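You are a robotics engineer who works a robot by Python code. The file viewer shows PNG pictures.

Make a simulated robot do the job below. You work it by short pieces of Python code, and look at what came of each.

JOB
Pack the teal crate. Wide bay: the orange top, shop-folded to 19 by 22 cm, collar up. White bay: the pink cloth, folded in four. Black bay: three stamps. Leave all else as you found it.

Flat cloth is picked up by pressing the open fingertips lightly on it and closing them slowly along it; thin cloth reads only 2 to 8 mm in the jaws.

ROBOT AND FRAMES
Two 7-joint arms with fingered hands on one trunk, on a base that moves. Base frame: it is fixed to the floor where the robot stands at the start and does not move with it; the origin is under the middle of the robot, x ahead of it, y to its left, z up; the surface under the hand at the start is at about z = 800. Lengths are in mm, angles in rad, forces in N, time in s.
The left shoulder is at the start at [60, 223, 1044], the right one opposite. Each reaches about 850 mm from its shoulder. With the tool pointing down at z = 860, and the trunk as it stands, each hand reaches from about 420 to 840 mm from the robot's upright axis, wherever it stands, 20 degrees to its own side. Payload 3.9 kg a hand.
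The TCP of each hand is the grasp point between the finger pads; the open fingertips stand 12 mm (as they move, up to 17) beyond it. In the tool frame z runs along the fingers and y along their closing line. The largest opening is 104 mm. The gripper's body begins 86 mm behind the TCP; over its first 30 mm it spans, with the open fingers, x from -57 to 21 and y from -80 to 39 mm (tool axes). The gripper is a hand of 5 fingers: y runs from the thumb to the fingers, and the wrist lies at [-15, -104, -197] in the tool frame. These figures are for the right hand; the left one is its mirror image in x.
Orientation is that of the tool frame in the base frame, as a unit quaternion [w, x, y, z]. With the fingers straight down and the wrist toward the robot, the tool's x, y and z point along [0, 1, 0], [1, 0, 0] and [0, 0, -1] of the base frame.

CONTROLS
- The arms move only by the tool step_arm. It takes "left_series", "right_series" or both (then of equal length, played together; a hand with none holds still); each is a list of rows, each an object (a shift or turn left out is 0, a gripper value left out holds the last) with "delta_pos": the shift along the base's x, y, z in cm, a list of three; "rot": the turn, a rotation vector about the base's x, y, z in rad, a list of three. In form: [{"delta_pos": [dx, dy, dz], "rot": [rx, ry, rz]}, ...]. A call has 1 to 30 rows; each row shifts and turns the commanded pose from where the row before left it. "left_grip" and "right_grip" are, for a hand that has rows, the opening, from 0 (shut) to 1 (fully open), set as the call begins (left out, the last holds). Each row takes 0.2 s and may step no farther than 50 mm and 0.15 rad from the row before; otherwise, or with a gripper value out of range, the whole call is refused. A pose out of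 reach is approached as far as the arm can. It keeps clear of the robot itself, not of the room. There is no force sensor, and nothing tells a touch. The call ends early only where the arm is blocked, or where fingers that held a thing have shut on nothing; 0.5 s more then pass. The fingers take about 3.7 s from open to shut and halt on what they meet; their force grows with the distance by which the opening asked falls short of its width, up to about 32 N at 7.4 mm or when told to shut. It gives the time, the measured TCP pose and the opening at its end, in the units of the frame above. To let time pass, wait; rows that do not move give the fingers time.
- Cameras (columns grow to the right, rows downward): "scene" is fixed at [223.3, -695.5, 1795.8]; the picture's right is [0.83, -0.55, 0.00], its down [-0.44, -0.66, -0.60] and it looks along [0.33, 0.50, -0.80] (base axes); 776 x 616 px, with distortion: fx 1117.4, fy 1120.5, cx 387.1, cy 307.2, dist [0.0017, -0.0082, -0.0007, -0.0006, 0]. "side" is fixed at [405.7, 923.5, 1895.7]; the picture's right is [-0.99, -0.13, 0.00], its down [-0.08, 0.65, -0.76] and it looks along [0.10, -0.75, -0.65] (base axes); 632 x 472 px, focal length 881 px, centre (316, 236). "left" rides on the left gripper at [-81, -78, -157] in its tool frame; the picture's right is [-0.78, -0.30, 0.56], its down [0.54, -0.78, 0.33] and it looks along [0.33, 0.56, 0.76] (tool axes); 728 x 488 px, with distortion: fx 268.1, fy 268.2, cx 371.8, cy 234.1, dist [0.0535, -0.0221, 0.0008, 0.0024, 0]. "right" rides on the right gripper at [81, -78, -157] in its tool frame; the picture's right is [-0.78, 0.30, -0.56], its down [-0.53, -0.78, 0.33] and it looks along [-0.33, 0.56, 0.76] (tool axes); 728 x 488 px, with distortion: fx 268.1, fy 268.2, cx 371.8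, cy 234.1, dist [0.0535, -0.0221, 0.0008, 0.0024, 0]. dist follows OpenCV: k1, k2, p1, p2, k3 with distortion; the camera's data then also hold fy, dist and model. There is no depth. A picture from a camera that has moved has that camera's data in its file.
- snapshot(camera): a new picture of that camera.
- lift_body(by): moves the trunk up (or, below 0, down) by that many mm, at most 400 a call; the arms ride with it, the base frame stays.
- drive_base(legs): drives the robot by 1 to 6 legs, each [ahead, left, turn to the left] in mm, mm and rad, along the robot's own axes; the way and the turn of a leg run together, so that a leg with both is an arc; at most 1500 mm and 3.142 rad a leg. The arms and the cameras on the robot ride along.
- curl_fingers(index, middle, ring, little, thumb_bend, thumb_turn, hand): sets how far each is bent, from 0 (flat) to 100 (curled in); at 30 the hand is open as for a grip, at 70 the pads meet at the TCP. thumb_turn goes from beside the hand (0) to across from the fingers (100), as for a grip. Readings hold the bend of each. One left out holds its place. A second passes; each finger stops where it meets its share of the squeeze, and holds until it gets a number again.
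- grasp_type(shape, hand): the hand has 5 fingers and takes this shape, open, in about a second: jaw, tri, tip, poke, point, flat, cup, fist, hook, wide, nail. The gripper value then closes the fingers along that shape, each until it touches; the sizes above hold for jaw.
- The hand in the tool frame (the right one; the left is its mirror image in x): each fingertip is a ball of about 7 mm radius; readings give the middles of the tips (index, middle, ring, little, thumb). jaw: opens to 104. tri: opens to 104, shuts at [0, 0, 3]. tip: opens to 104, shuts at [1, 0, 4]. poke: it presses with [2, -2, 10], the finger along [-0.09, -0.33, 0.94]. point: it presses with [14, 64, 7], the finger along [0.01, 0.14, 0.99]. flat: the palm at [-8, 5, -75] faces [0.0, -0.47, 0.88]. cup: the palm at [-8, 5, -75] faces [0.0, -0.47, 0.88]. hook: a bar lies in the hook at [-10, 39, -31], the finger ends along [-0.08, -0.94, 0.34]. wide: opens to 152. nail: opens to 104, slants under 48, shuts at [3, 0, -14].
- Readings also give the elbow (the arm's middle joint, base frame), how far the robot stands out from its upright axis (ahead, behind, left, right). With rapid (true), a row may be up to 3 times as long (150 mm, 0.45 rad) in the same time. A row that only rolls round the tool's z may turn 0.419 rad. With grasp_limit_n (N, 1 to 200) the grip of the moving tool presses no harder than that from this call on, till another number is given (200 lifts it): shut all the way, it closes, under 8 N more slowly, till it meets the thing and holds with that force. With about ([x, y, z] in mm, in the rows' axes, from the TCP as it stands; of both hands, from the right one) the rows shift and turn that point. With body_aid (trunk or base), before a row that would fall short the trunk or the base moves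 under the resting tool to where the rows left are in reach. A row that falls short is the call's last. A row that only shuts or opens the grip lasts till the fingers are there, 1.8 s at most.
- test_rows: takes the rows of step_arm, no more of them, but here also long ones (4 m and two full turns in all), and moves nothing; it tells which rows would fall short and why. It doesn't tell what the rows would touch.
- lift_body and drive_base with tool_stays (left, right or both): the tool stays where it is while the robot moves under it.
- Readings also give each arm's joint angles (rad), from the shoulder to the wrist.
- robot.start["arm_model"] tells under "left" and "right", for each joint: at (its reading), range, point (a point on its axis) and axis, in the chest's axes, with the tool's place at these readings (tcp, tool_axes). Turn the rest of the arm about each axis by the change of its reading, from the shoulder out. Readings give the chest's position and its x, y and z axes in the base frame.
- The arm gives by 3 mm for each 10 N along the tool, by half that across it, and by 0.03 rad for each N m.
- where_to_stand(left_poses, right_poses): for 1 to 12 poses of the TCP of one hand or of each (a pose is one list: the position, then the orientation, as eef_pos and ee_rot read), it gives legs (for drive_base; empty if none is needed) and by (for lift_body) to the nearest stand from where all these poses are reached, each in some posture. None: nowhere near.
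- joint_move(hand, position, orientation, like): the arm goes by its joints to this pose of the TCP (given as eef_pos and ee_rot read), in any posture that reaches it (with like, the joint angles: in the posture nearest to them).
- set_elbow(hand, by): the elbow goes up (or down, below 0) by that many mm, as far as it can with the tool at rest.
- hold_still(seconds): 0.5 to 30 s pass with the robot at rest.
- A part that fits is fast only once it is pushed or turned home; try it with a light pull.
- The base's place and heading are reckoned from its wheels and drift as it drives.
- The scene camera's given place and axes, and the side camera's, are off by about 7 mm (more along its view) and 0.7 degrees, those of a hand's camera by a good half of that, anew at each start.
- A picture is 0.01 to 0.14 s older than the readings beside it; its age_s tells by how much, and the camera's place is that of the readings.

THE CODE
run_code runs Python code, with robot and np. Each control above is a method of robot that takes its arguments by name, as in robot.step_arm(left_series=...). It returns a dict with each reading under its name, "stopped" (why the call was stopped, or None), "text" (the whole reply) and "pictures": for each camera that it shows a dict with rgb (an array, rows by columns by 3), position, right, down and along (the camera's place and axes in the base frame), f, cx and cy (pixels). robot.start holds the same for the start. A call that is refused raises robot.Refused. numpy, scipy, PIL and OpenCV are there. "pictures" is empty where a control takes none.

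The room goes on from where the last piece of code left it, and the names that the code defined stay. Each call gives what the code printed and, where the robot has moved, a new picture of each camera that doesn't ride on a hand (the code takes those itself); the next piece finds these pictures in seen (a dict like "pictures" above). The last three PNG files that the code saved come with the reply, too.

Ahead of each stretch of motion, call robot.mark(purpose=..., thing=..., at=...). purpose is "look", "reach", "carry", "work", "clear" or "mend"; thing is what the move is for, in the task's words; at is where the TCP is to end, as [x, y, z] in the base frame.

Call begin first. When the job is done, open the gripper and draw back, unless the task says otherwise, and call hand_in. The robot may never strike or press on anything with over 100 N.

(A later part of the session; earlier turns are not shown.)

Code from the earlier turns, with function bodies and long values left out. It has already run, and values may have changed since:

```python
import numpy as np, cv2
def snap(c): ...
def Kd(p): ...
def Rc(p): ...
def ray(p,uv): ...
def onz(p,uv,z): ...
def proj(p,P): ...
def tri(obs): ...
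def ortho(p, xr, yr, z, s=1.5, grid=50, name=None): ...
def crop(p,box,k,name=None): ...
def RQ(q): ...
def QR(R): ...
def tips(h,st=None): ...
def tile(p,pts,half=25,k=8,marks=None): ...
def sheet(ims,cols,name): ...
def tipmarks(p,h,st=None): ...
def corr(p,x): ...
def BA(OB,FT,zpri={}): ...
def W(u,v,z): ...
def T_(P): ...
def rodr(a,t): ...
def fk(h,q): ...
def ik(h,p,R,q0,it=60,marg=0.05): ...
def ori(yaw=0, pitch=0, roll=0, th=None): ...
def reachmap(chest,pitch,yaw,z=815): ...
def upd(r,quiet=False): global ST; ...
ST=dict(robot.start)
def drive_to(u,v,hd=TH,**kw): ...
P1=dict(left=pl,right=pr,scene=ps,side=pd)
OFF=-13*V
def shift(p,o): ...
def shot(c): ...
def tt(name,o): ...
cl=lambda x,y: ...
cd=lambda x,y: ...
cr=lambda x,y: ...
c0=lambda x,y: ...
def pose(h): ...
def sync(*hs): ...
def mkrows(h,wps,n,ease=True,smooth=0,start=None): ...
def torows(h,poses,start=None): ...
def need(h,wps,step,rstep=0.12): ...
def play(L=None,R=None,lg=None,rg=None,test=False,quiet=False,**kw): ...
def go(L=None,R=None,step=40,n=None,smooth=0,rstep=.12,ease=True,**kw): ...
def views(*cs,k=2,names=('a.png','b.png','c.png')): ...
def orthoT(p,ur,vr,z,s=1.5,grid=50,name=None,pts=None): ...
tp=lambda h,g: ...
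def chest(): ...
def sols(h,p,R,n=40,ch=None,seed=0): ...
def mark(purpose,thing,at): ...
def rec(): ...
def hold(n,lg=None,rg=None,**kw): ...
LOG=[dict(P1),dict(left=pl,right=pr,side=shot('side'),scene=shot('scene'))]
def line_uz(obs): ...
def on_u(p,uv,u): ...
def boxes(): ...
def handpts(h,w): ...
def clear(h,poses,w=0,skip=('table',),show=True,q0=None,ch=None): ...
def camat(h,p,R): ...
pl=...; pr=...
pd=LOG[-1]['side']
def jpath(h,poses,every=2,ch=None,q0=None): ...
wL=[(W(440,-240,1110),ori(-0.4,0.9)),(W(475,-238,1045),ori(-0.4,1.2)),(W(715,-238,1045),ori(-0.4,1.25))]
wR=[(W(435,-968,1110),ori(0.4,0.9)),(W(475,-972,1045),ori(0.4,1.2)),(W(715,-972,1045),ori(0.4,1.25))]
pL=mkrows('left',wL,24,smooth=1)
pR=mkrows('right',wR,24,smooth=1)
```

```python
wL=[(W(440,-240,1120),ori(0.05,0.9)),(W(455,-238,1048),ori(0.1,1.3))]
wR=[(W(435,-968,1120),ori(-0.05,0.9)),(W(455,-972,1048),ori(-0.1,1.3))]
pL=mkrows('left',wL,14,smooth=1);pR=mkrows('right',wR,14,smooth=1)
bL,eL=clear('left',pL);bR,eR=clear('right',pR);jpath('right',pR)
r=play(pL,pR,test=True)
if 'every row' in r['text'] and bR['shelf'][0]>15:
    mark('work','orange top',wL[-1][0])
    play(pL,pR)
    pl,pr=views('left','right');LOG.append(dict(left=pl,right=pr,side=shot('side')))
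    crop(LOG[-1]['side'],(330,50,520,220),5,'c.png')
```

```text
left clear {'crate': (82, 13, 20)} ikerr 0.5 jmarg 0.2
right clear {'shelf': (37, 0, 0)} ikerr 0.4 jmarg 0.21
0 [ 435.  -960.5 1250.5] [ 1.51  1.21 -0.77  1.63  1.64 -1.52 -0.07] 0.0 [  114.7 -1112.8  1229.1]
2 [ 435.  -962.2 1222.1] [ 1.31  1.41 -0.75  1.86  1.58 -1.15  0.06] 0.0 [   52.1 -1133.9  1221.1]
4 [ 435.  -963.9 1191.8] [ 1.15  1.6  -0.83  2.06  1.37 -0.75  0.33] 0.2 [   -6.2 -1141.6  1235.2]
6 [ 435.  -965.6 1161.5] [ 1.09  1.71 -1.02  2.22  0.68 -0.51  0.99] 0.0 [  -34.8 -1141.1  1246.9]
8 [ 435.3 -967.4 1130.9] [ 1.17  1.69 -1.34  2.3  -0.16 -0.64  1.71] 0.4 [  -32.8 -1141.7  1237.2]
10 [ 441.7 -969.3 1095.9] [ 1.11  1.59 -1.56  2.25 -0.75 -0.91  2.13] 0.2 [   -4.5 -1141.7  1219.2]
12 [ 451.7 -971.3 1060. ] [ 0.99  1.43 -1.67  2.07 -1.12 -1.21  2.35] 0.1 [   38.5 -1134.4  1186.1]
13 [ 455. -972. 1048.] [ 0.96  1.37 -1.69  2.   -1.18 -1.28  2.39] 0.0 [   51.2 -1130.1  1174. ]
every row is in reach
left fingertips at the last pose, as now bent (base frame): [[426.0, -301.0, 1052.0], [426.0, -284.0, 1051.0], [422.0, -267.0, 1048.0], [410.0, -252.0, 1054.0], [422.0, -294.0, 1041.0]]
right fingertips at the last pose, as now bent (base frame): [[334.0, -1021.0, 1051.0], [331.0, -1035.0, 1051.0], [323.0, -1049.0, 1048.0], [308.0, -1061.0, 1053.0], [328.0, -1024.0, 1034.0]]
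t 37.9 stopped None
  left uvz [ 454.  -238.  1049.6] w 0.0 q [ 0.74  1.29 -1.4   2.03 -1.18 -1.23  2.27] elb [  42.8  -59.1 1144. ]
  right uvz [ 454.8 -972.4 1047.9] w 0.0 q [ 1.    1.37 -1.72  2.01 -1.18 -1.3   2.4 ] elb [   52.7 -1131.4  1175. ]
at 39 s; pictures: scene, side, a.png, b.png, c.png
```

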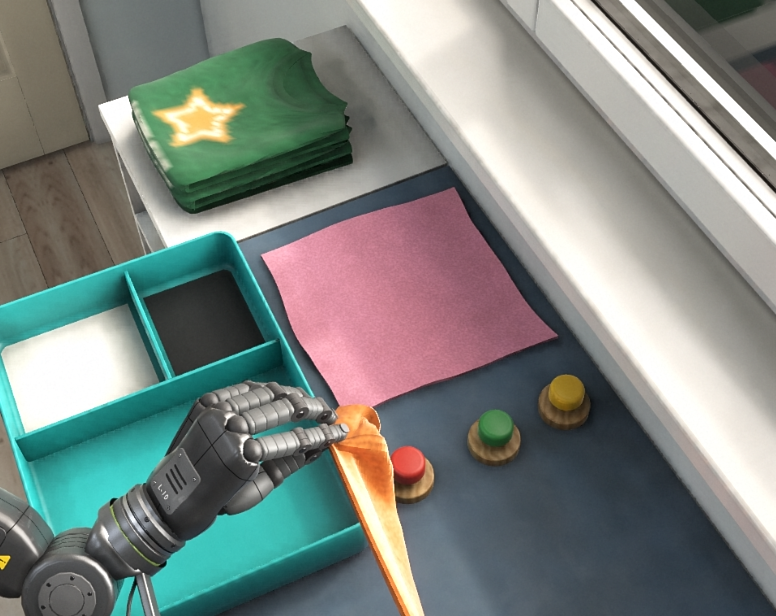

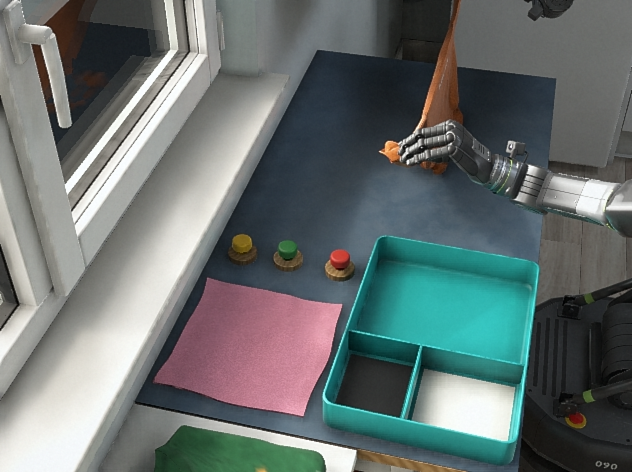

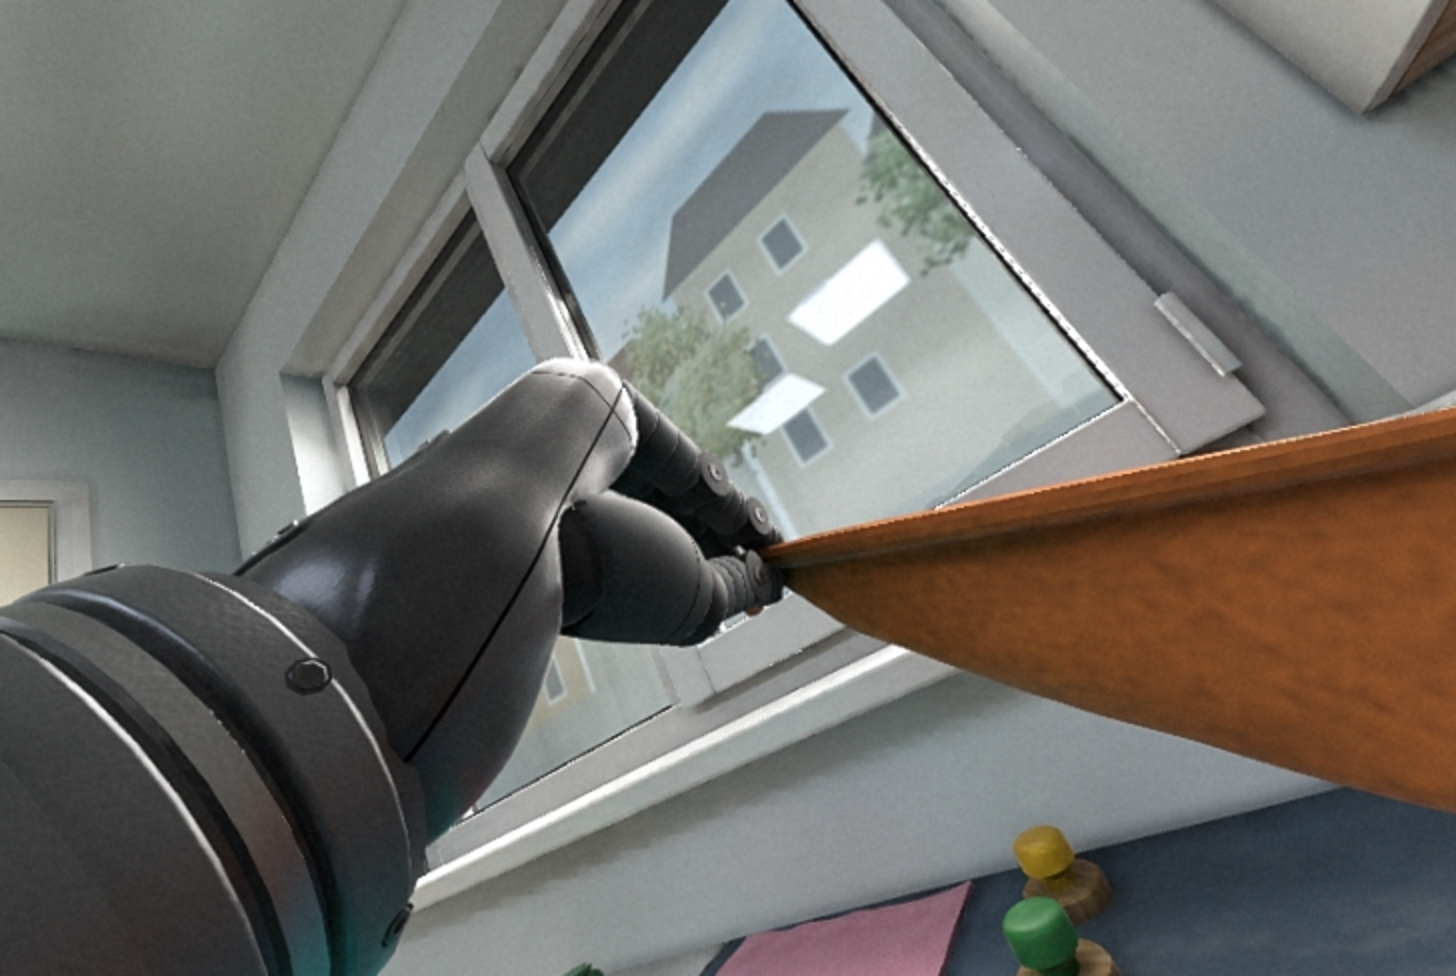

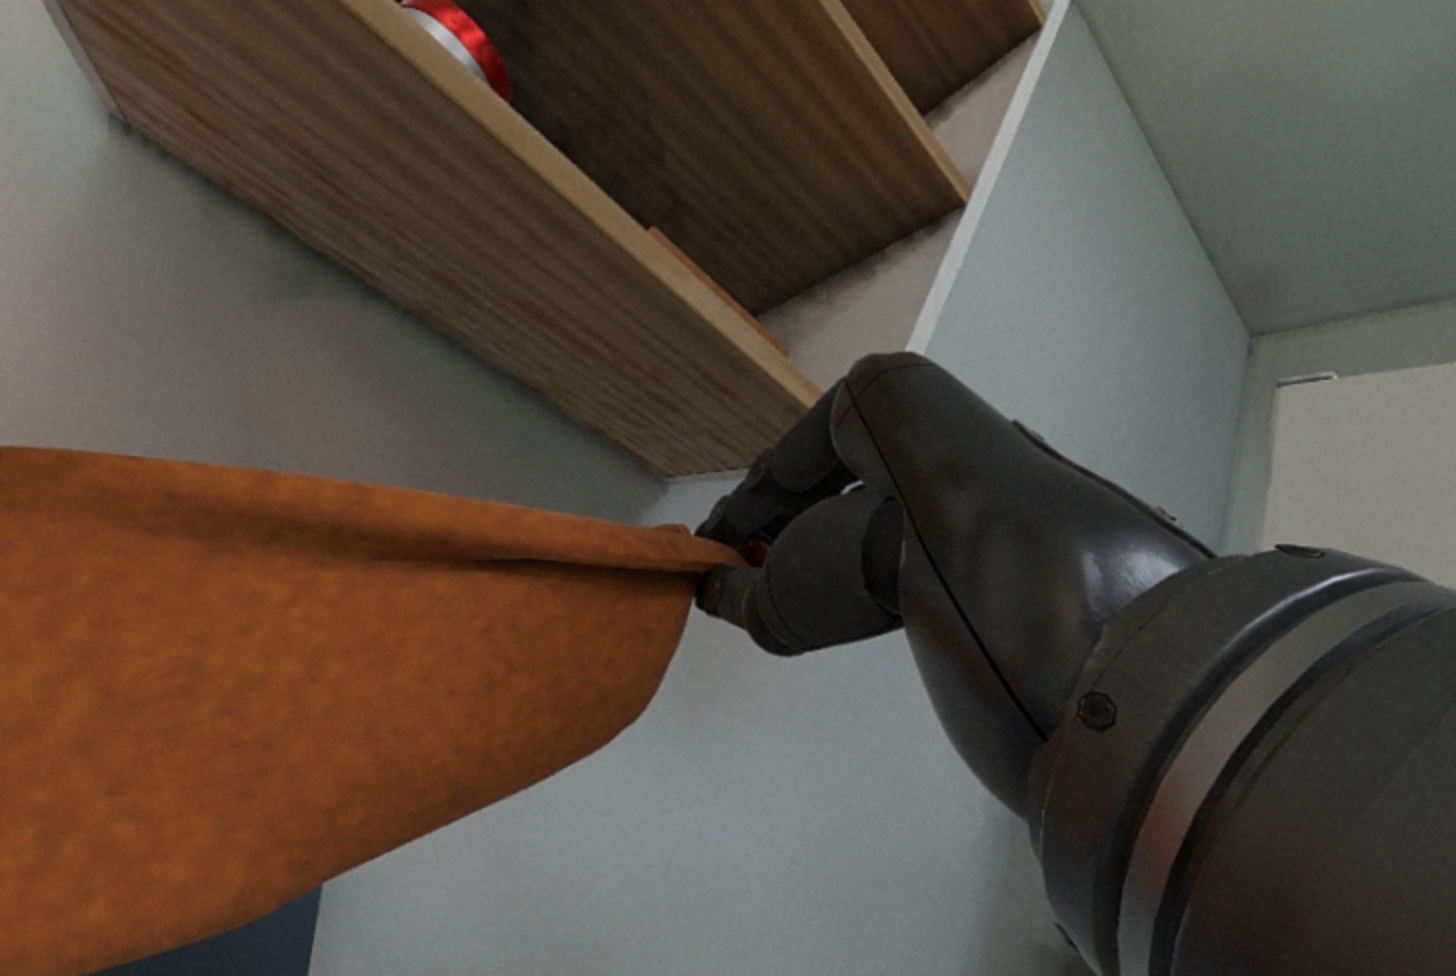

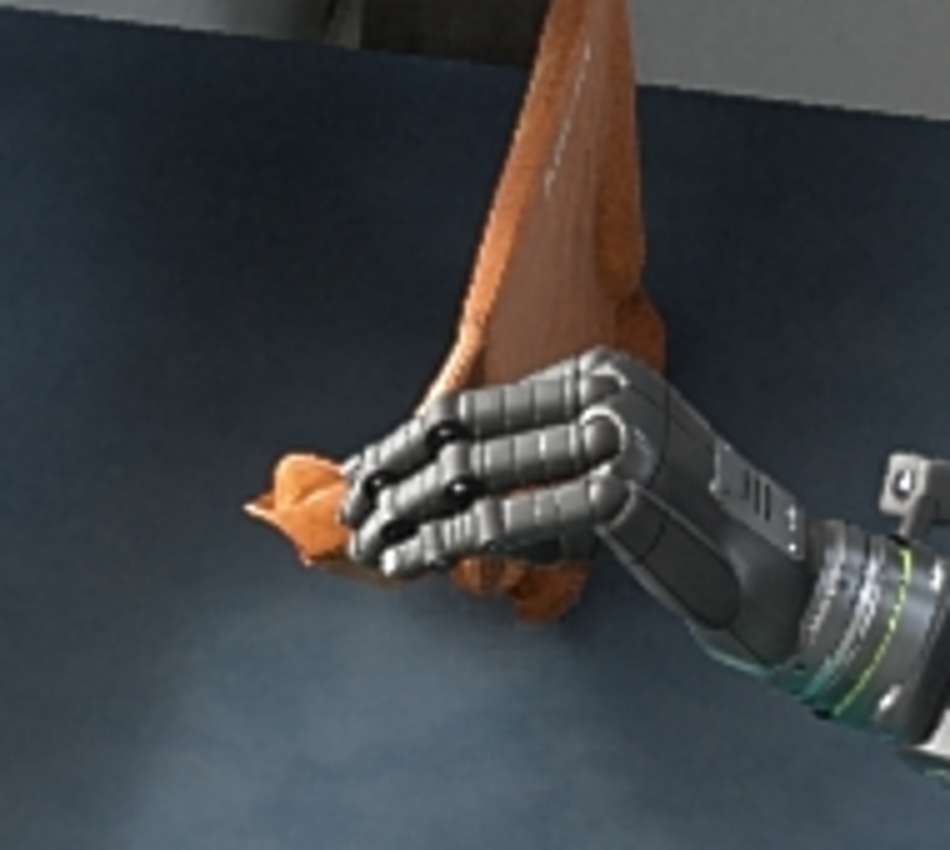

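```python
print('underside at wall',on_u(pr,(333.5,239),791),on_u(pr,(60,58),791),on_u(pl,(684,55),791))
wL=[(W(715,-238,1046),ori(0.0,1.3))];wR=[(W(715,-972,1046),ori(0.0,1.3))]
pL=mkrows('left',wL,10);pR=mkrows('right',wR,10)
bL,eL=clear('left',pL);bR,eR=clear('right',pR);jpath('right',pR,3)
r=play(pL,pR,test=True)
if 'every row' in r['text'] and bR['shelf'][0]>12:
    mark('work','orange top',wL[-1][0])
    play(pL,pR)
    pd=shot('side');crop(pd,(240,40,480,230),5,'c.png')
```

```text
underside at wall [  791.  -1060.2  1153.9] [ 791.  -612.3 1151.9] [ 791.  -601.3 1151.6]
left clear {'sill': (54, 9, 16), 'wall': (61, 9, 13), 'crate': (80, 9, 20)} ikerr 0.4 jmarg 0.15
right clear {'shelf': (19, 5, 1), 'wall': (61, 9, 13)} ikerr 0.4 jmarg 0.05
0 [ 469.4 -972.  1047.9] [ 1.01  1.34 -1.71  1.96 -1.16 -1.26  2.4 ] 0.4 [   60.2 -1127.4  1172. ]
3 [ 556.1 -972.  1047.2] [ 1.09  1.16 -1.67  1.67 -1.14 -1.1   2.5 ] 0.0 [  112.2 -1105.1  1153.4]
6 [ 642.8 -972.  1046.6] [ 1.16  0.95 -1.65  1.29 -1.21 -0.94  2.67] 0.0 [  169.6 -1066.4  1138.6]
9 [ 715. -972. 1046.] [ 1.21  0.71 -1.68  0.84 -1.35 -0.84  2.96] 0.0 [  224.3 -1008.8  1128.3]
every row is in reach
left fingertips at the last pose, as now bent (base frame): [[683.0, -335.0, 1050.0], [685.0, -318.0, 1049.0], [682.0, -300.0, 1047.0], [673.0, -284.0, 1053.0], [680.0, -327.0, 1040.0]]
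right fingertips at the last pose, as now bent (base frame): [[593.0, -1053.0, 1050.0], [592.0, -1068.0, 1051.0], [584.0, -1083.0, 1046.0], [570.0, -1096.0, 1051.0], [586.0, -1060.0, 1035.0]]
t 41.7 stopped None
  left uvz [ 714.3 -238.2 1047.9] w 0.0 q [ 1.11  0.66 -1.4   0.89 -1.48 -0.74  2.82] elb [ 211.6 -180.7 1103. ]
  right uvz [ 716.  -972.8 1046.2] w 0.0 q [ 1.21  0.72 -1.66  0.87 -1.35 -0.83  2.93] elb [  222.2 -1014.   1128. ]
at 43 s; pictures: scene, side, c.png
```

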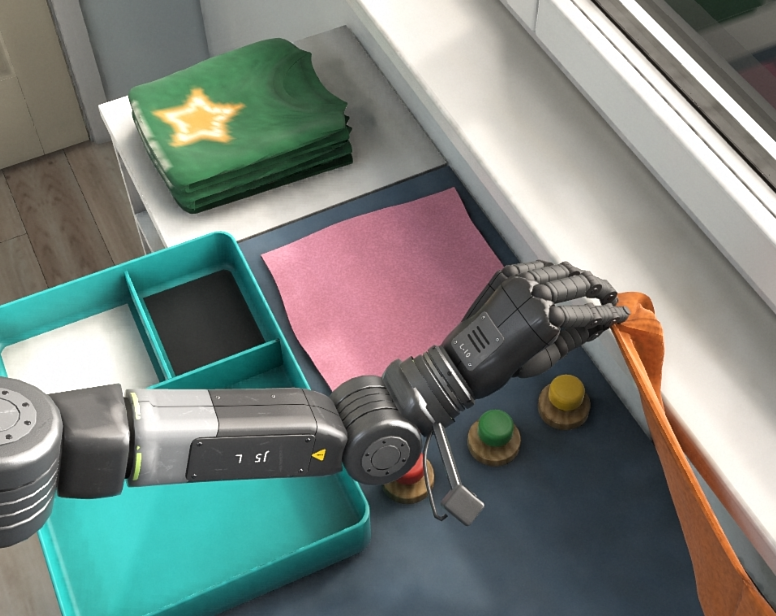

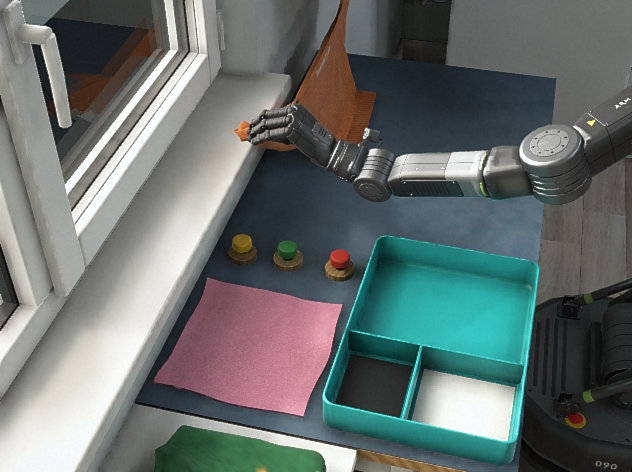

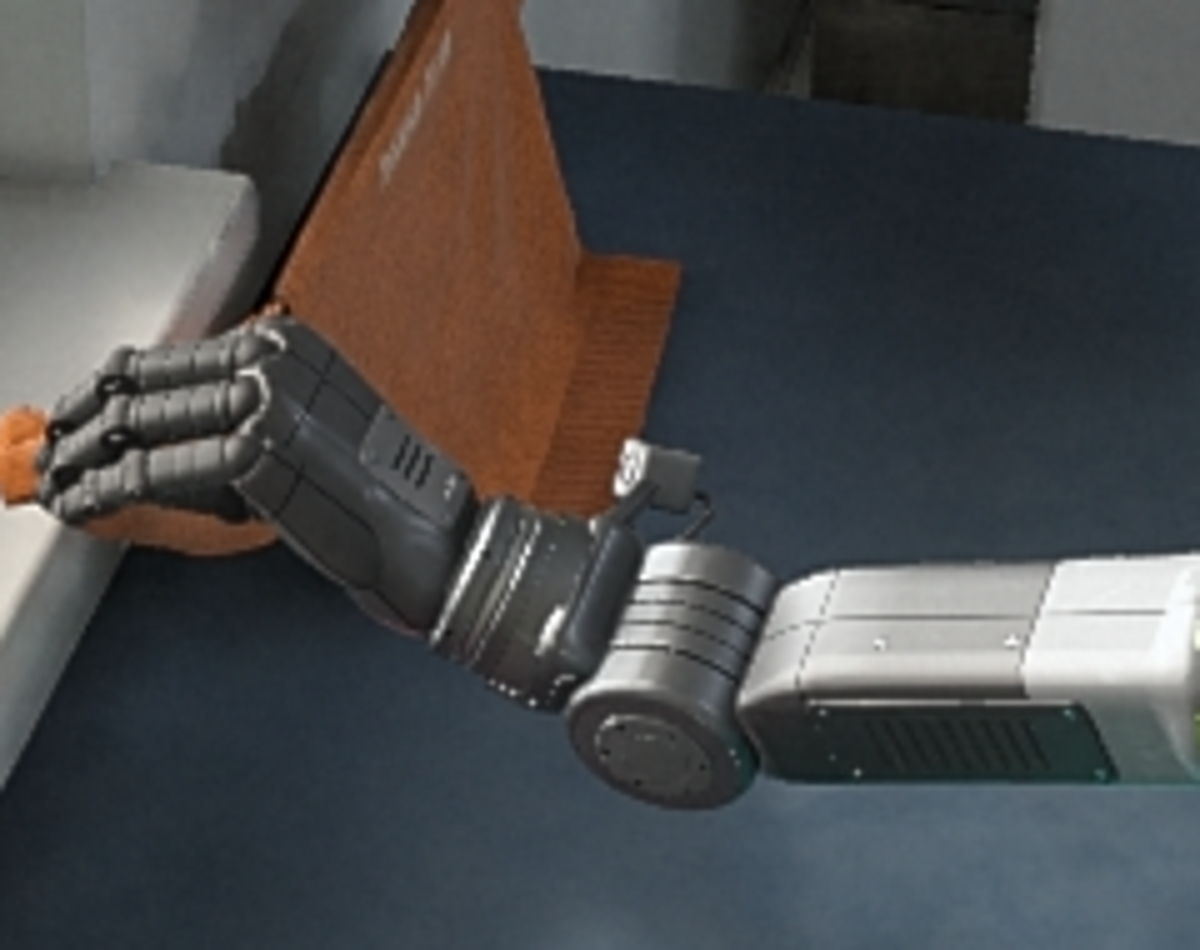

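```python
prb=LOG[-1]['right'];pr2=LOG[-2]['right'];pl2=LOG[-2]['left']
print(line_uz([(P1['right'],[(340,0),(805,378)]),(LOG[1]['right'],[(485,730),(695,883)]),(prb,[(345,0),(810,408)]),(pr2,[(400,75),(665,495)])]))
tt('side panel corner',[(pl2,(548,29)),(pr2,(195,33))])
tt('side panel wall corner',[(pl2,(399,55)),(LOG[1]['left'],(556,172.5)),(LOG[-1]['left'],(684,55))])
print('hem',T_(onz(pd,[(376.5,93),(356,90.5),(361,143)],803)))
pl,pr=views('left','right')
```

```text
(array([ 512.9, 1154.2]), array([ 1.5, -0.3, -1.4, -3. , -0.3,  0.5,  0.3,  2.8]))
side panel corner uvz [ 516.1 -607.4 1146.4] [0.3, 0.3]
side panel wall corner uvz [ 784.3 -601.3 1151.1] [5.0, 3.3, 3.3]
hem [[ 603.3 -796.4  803. ]
 [ 652.1 -795.9  803. ]
 [ 595.3 -589.1  803. ]]
at 44 s; pictures: a.png, b.png
```

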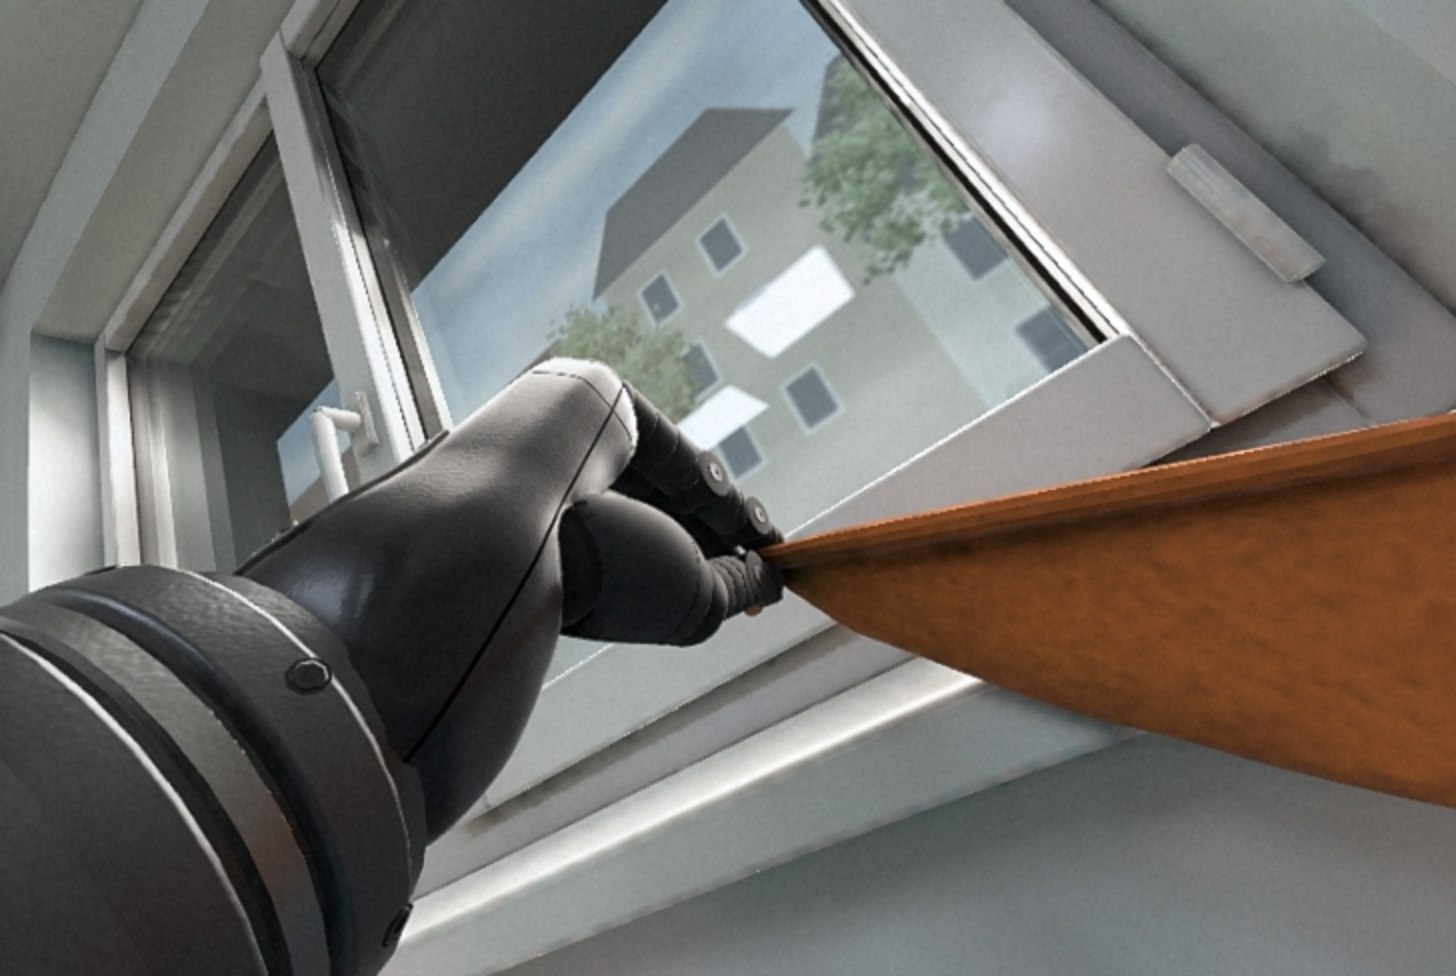

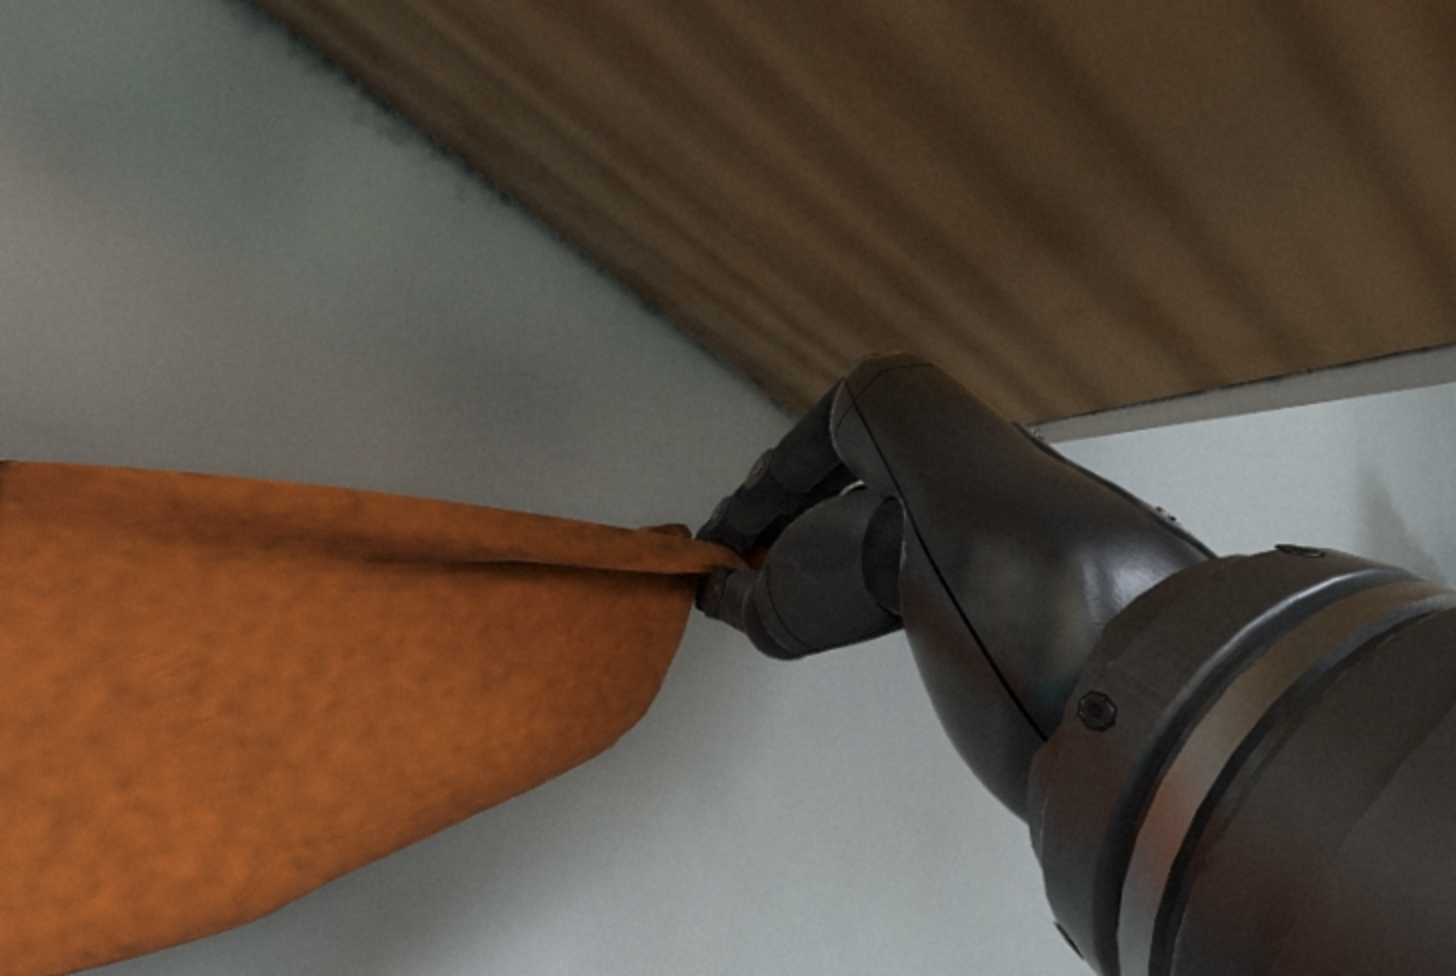

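```python
def boxes():
    o=T_(OFF);d=o[1]+13;e=o[0]
    B={'shelf':([511,-1090,1145],[800,-598,2000]),'sill':([738,-545,945],[900,600,982]),'wall':([787,-2000,0],[1200,1000,3000]),
       'crate':([200,-243,790],[500,180,860]),'table':([200,-968,760],[790,185,800])}
    return {k:(np.array(a,float)+[e,d,0],np.array(b,float)+[e,d,0]) for k,(a,b) in B.items()}
wL=[(W(715,-227,1090),ori(0.05,1.3))];wR=[(W(715,-972,1067),ori(-0.05,1.3))]
pL=mkrows('left',wL,4);pR=mkrows('right',wR,4)
bR,eR=clear('right',pR)
r=play(pL,pR,test=True)
if 'every row' in r['text'] and bR['shelf'][0]>10:
    mark('work','orange top',wL[-1][0])
    play(pL,pR)
    pd=shot('side');crop(pd,(240,40,480,230),5,'c.png')
```

```text
right clear {'shelf': (14, 3, 1), 'wall': (59, 0, 13)} ikerr 0.2 jmarg 0.09
every row is in reach
left fingertips at the last pose, as now bent (base frame): [[685.0, -324.0, 1094.0], [686.0, -307.0, 1093.0], [682.0, -289.0, 1091.0], [672.0, -274.0, 1097.0], [682.0, -317.0, 1084.0]]
right fingertips at the last pose, as now bent (base frame): [[592.0, -1054.0, 1070.0], [592.0, -1068.0, 1072.0], [583.0, -1083.0, 1067.0], [568.0, -1095.0, 1072.0], [586.0, -1060.0, 1056.0]]
t 44.8 stopped None
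  left uvz [ 715.6 -227.6 1090.4] w 0.0 q [ 1.13  0.72 -1.32  1.01 -1.35 -0.67  2.64] elb [ 205.6 -165.3 1116.1]
  right uvz [ 717.1 -972.8 1066.4] w 0.0 q [ 1.23  0.76 -1.61  0.96 -1.26 -0.8   2.79] elb [  218.2 -1021.6  1135. ]
at 46 s; pictures: scene, side, c.png
```

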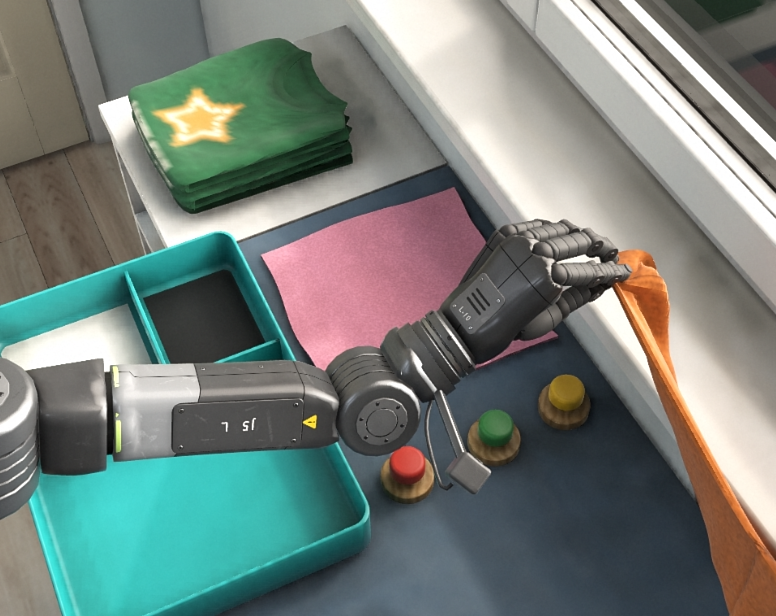

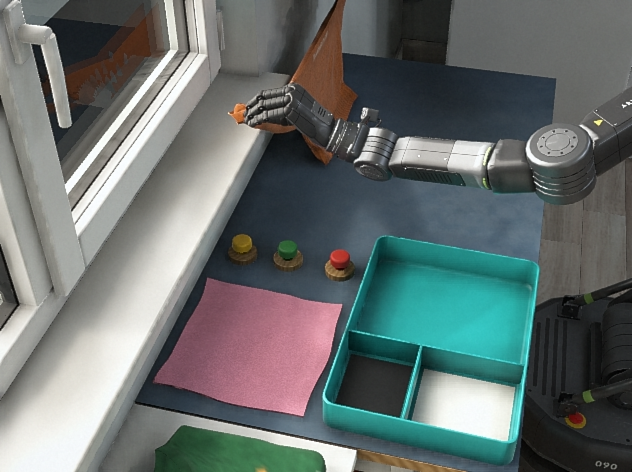

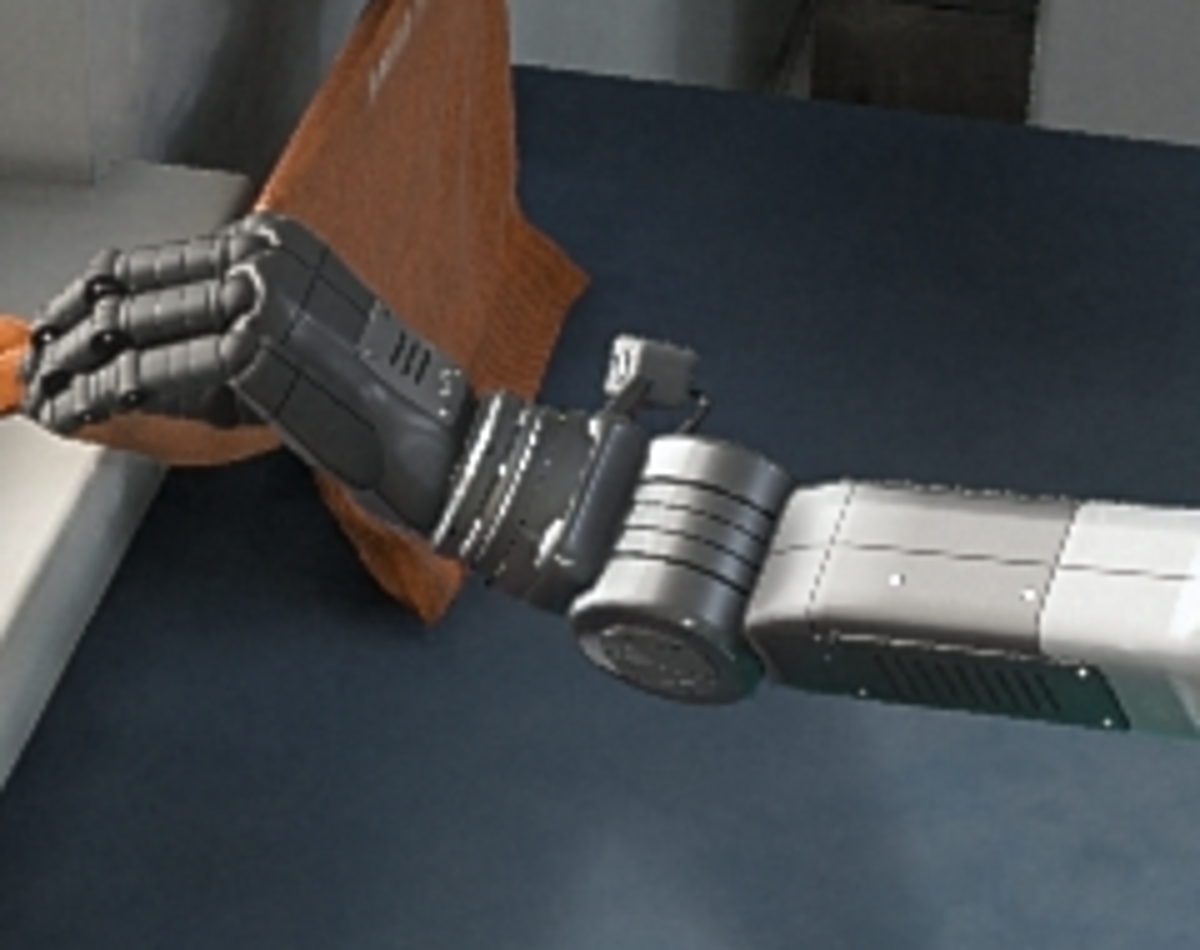

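```python
wL=[(W(570,-227,1085),ori(0.1,1.3)),(W(470,-228,1010),ori(0.1,1.05)),(W(400,-232,935),ori(0.05,0.8))]
wR=[(W(570,-972,1063),ori(-0.1,1.3)),(W(470,-972,995),ori(-0.1,1.05)),(W(400,-972,915),ori(-0.05,0.8))]
pL=mkrows('left',wL,22,smooth=1);pR=mkrows('right',wR,22,smooth=1)
bL,eL=clear('left',pL);bR,eR=clear('right',pR);jpath('right',pR,3)
r=play(pL,pR,test=True)
if 'every row' in r['text'] and bR['shelf'][0]>10 and bL['crate'][0]>10:
    mark('work','orange top',wL[-1][0])
    play(pL,pR)
    pd=shot('side');crop(pd,(280,40,540,230),5,'c.png')
    pl,pr=views('left','right')
```

```text
left clear {'sill': (98, 0, 16), 'wall': (71, 0, 13), 'crate': (61, 21, 16)} ikerr 0.4 jmarg 0.38
right clear {'shelf': (14, 0, 1), 'wall': (71, 0, 13)} ikerr 0.4 jmarg 0.27
0 [ 703.9 -972.  1066.7] [ 1.21  0.8  -1.6   1.03 -1.23 -0.83  2.73] 0.3 [  210.9 -1030.6  1135.2]
3 [ 653.  -972.  1065.3] [ 1.16  0.95 -1.59  1.32 -1.14 -0.91  2.56] 0.4 [  173.5 -1066.   1139.9]
6 [ 599.8 -972.  1063.8] [ 1.12  1.08 -1.59  1.56 -1.09 -1.02  2.46] 0.3 [  137.8 -1091.7  1147.1]
9 [ 550.7 -972.  1049.9] [ 1.07  1.2  -1.61  1.75 -1.05 -1.08  2.39] 0.3 [  105.6 -1109.7  1155.7]
12 [ 506.7 -972.  1020. ] [ 1.02  1.29 -1.65  1.89 -1.   -1.09  2.34] 0.3 [   77.9 -1121.8  1164.9]
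15 [ 464.6 -972.   988. ] [ 0.98  1.37 -1.69  2.   -0.97 -1.09  2.32] 0.3 [   54.7 -1129.7  1173.8]
18 [ 429.2 -972.   948.4] [ 0.93  1.42 -1.74  2.04 -0.97 -1.04  2.33] 0.3 [   39.  -1133.9  1179.6]
21 [ 400. -972.  915.] [ 0.89  1.45 -1.78  2.06 -0.97 -1.    2.34] 0.1 [   29.7 -1135.9  1182.9]
every row is in reach
left fingertips at the last pose, as now bent (base frame): [[372.0, -289.0, 936.0], [373.0, -272.0, 935.0], [368.0, -255.0, 936.0], [363.0, -239.0, 946.0], [365.0, -282.0, 929.0]]
right fingertips at the last pose, as now bent (base frame): [[280.0, -1014.0, 915.0], [280.0, -1028.0, 915.0], [270.0, -1043.0, 915.0], [259.0, -1056.0, 925.0], [268.0, -1019.0, 905.0]]
t 51.9 stopped None
  left uvz [ 399.9 -233.4  936.5] w 0.0 q [ 0.64  1.41 -1.42  2.13 -0.87 -0.96  2.17] elb [  11.2  -48.  1168. ]
  right uvz [ 401.1 -973.1  915.1] w 0.0 q [ 0.85  1.44 -1.73  2.05 -0.96 -0.99  2.34] elb [   28.2 -1136.6  1181. ]
at 53 s; pictures: scene, side, c.png, a.png, b.png
```

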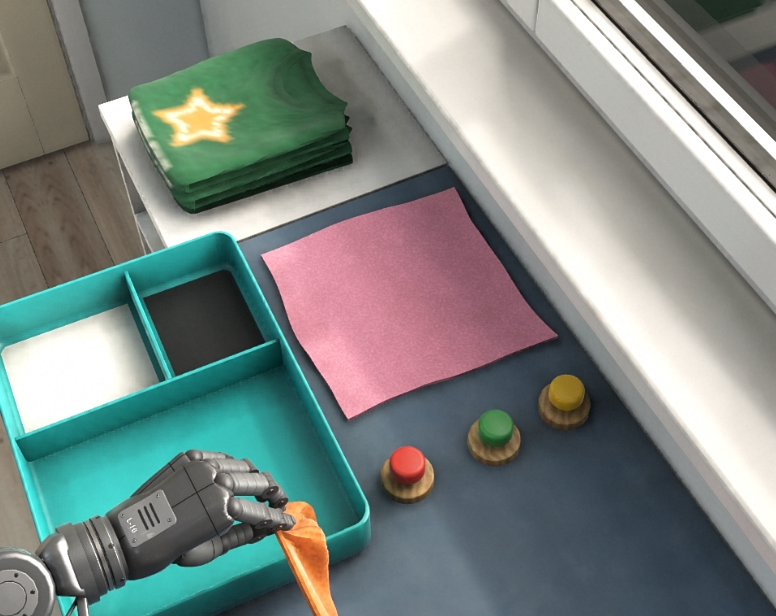

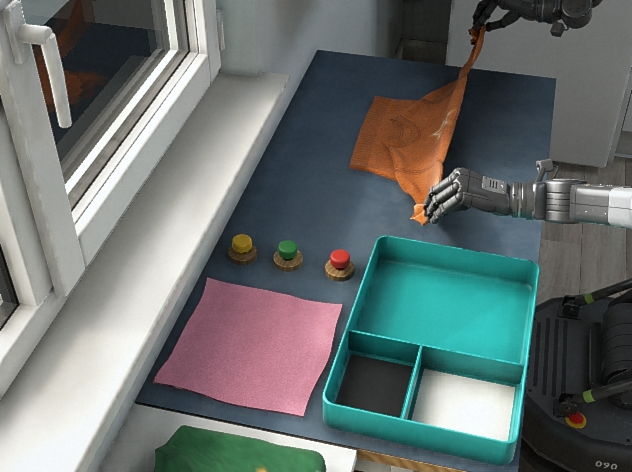

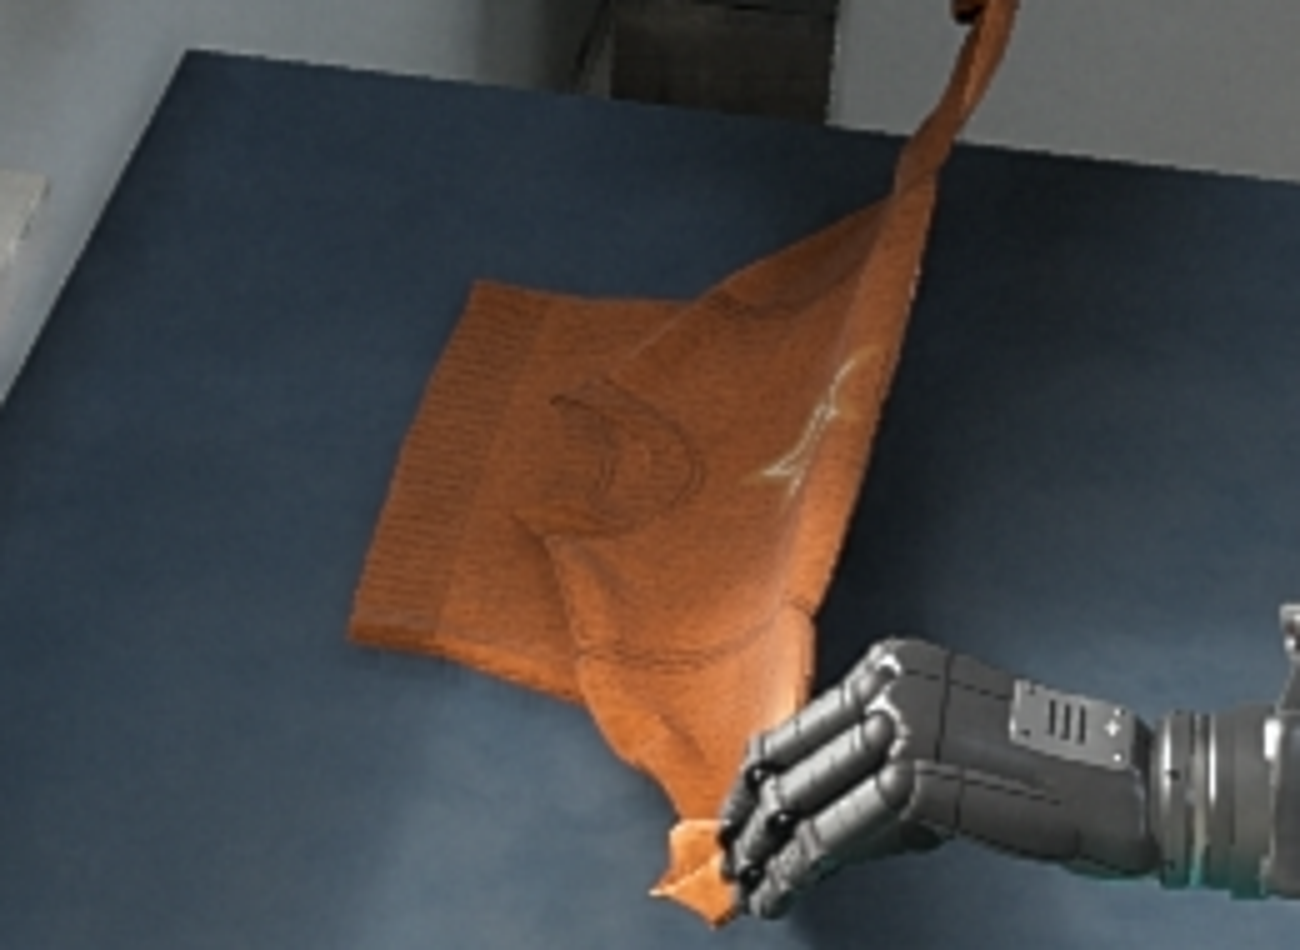

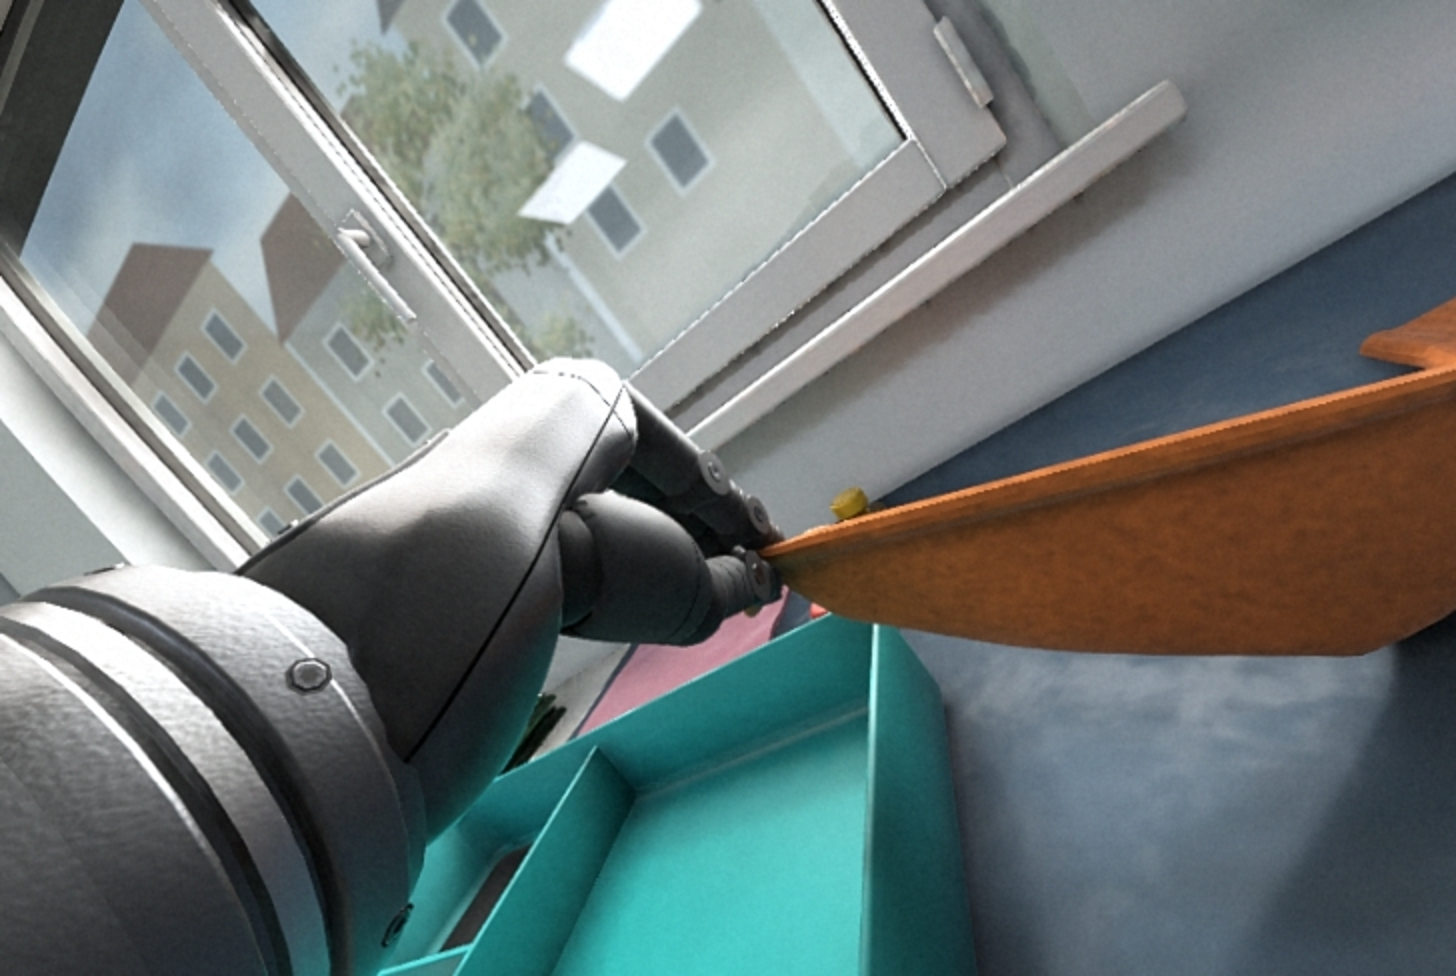

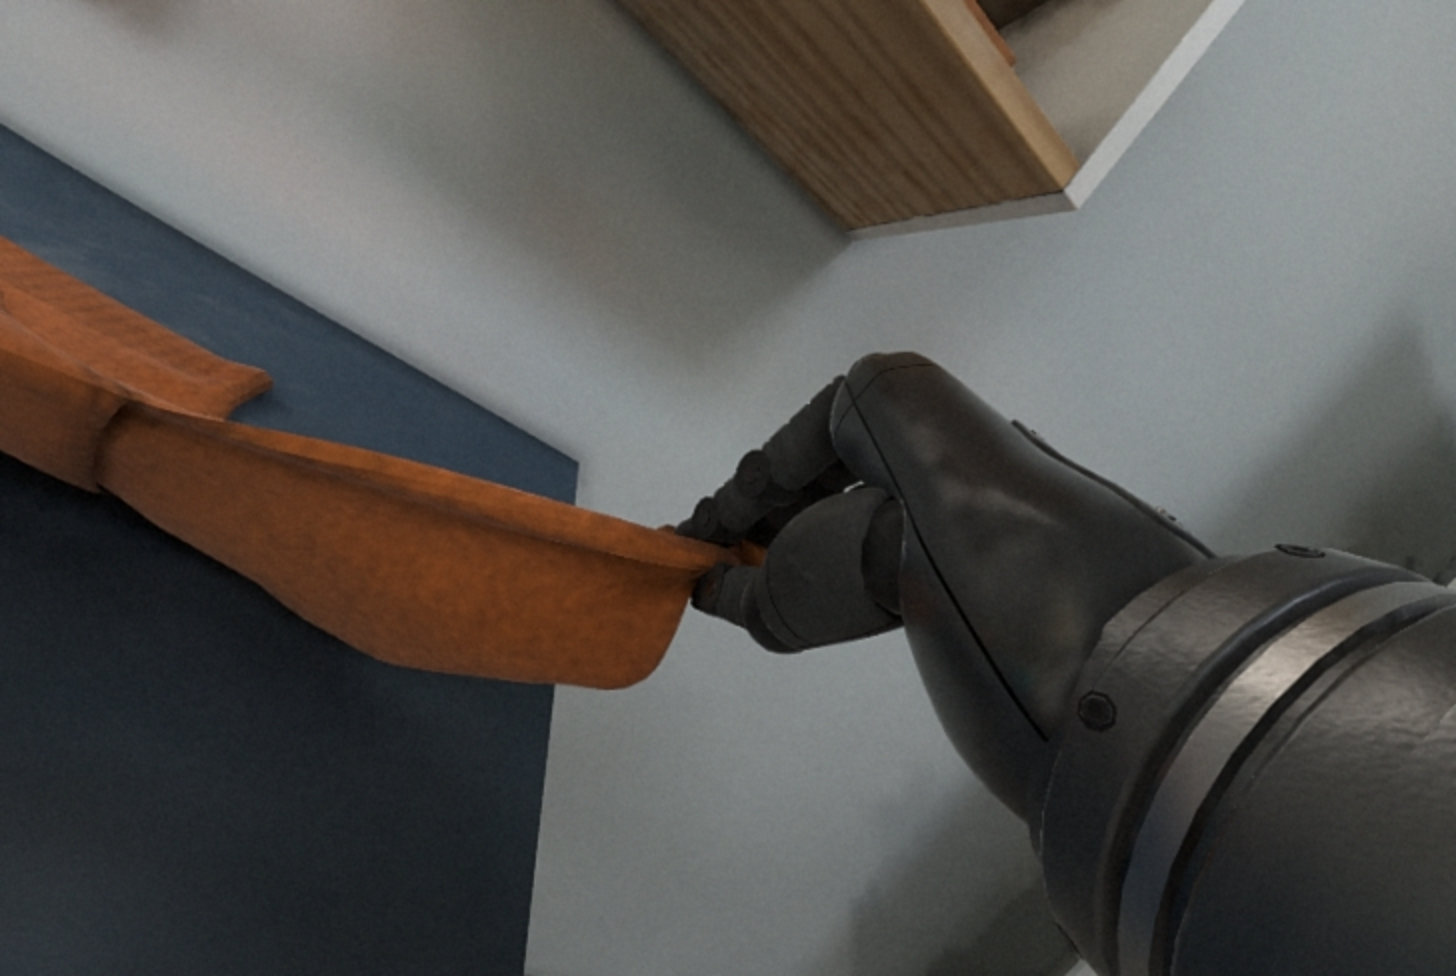

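```python
orthoT(pd,(180,790),(-980,-230),806,s=1.8,name='a.png')
cd=lambda x,y:(280+x/5-.5,40+y/5-.5)
print(T_(onz(pd,[cd(477,280),cd(347,638),cd(550,297),cd(440,645),cd(552,400),cd(510,515),cd(695,298),cd(580,660),cd(700,470)],808)))
```

```text
[[ 603.2 -776.9  808. ]
 [ 599.8 -490.8  808. ]
 [ 567.7 -770.4  808. ]
 [ 561.3 -495.2  808. ]
 [ 550.7 -686.4  808. ]
 [ 551.5 -594.3  808. ]
 [ 502.8 -785.3  808. ]
 [ 503.2 -498.8  808. ]
 [ 477.8 -647.5  808. ]]
at 53 s; pictures: a.png
```

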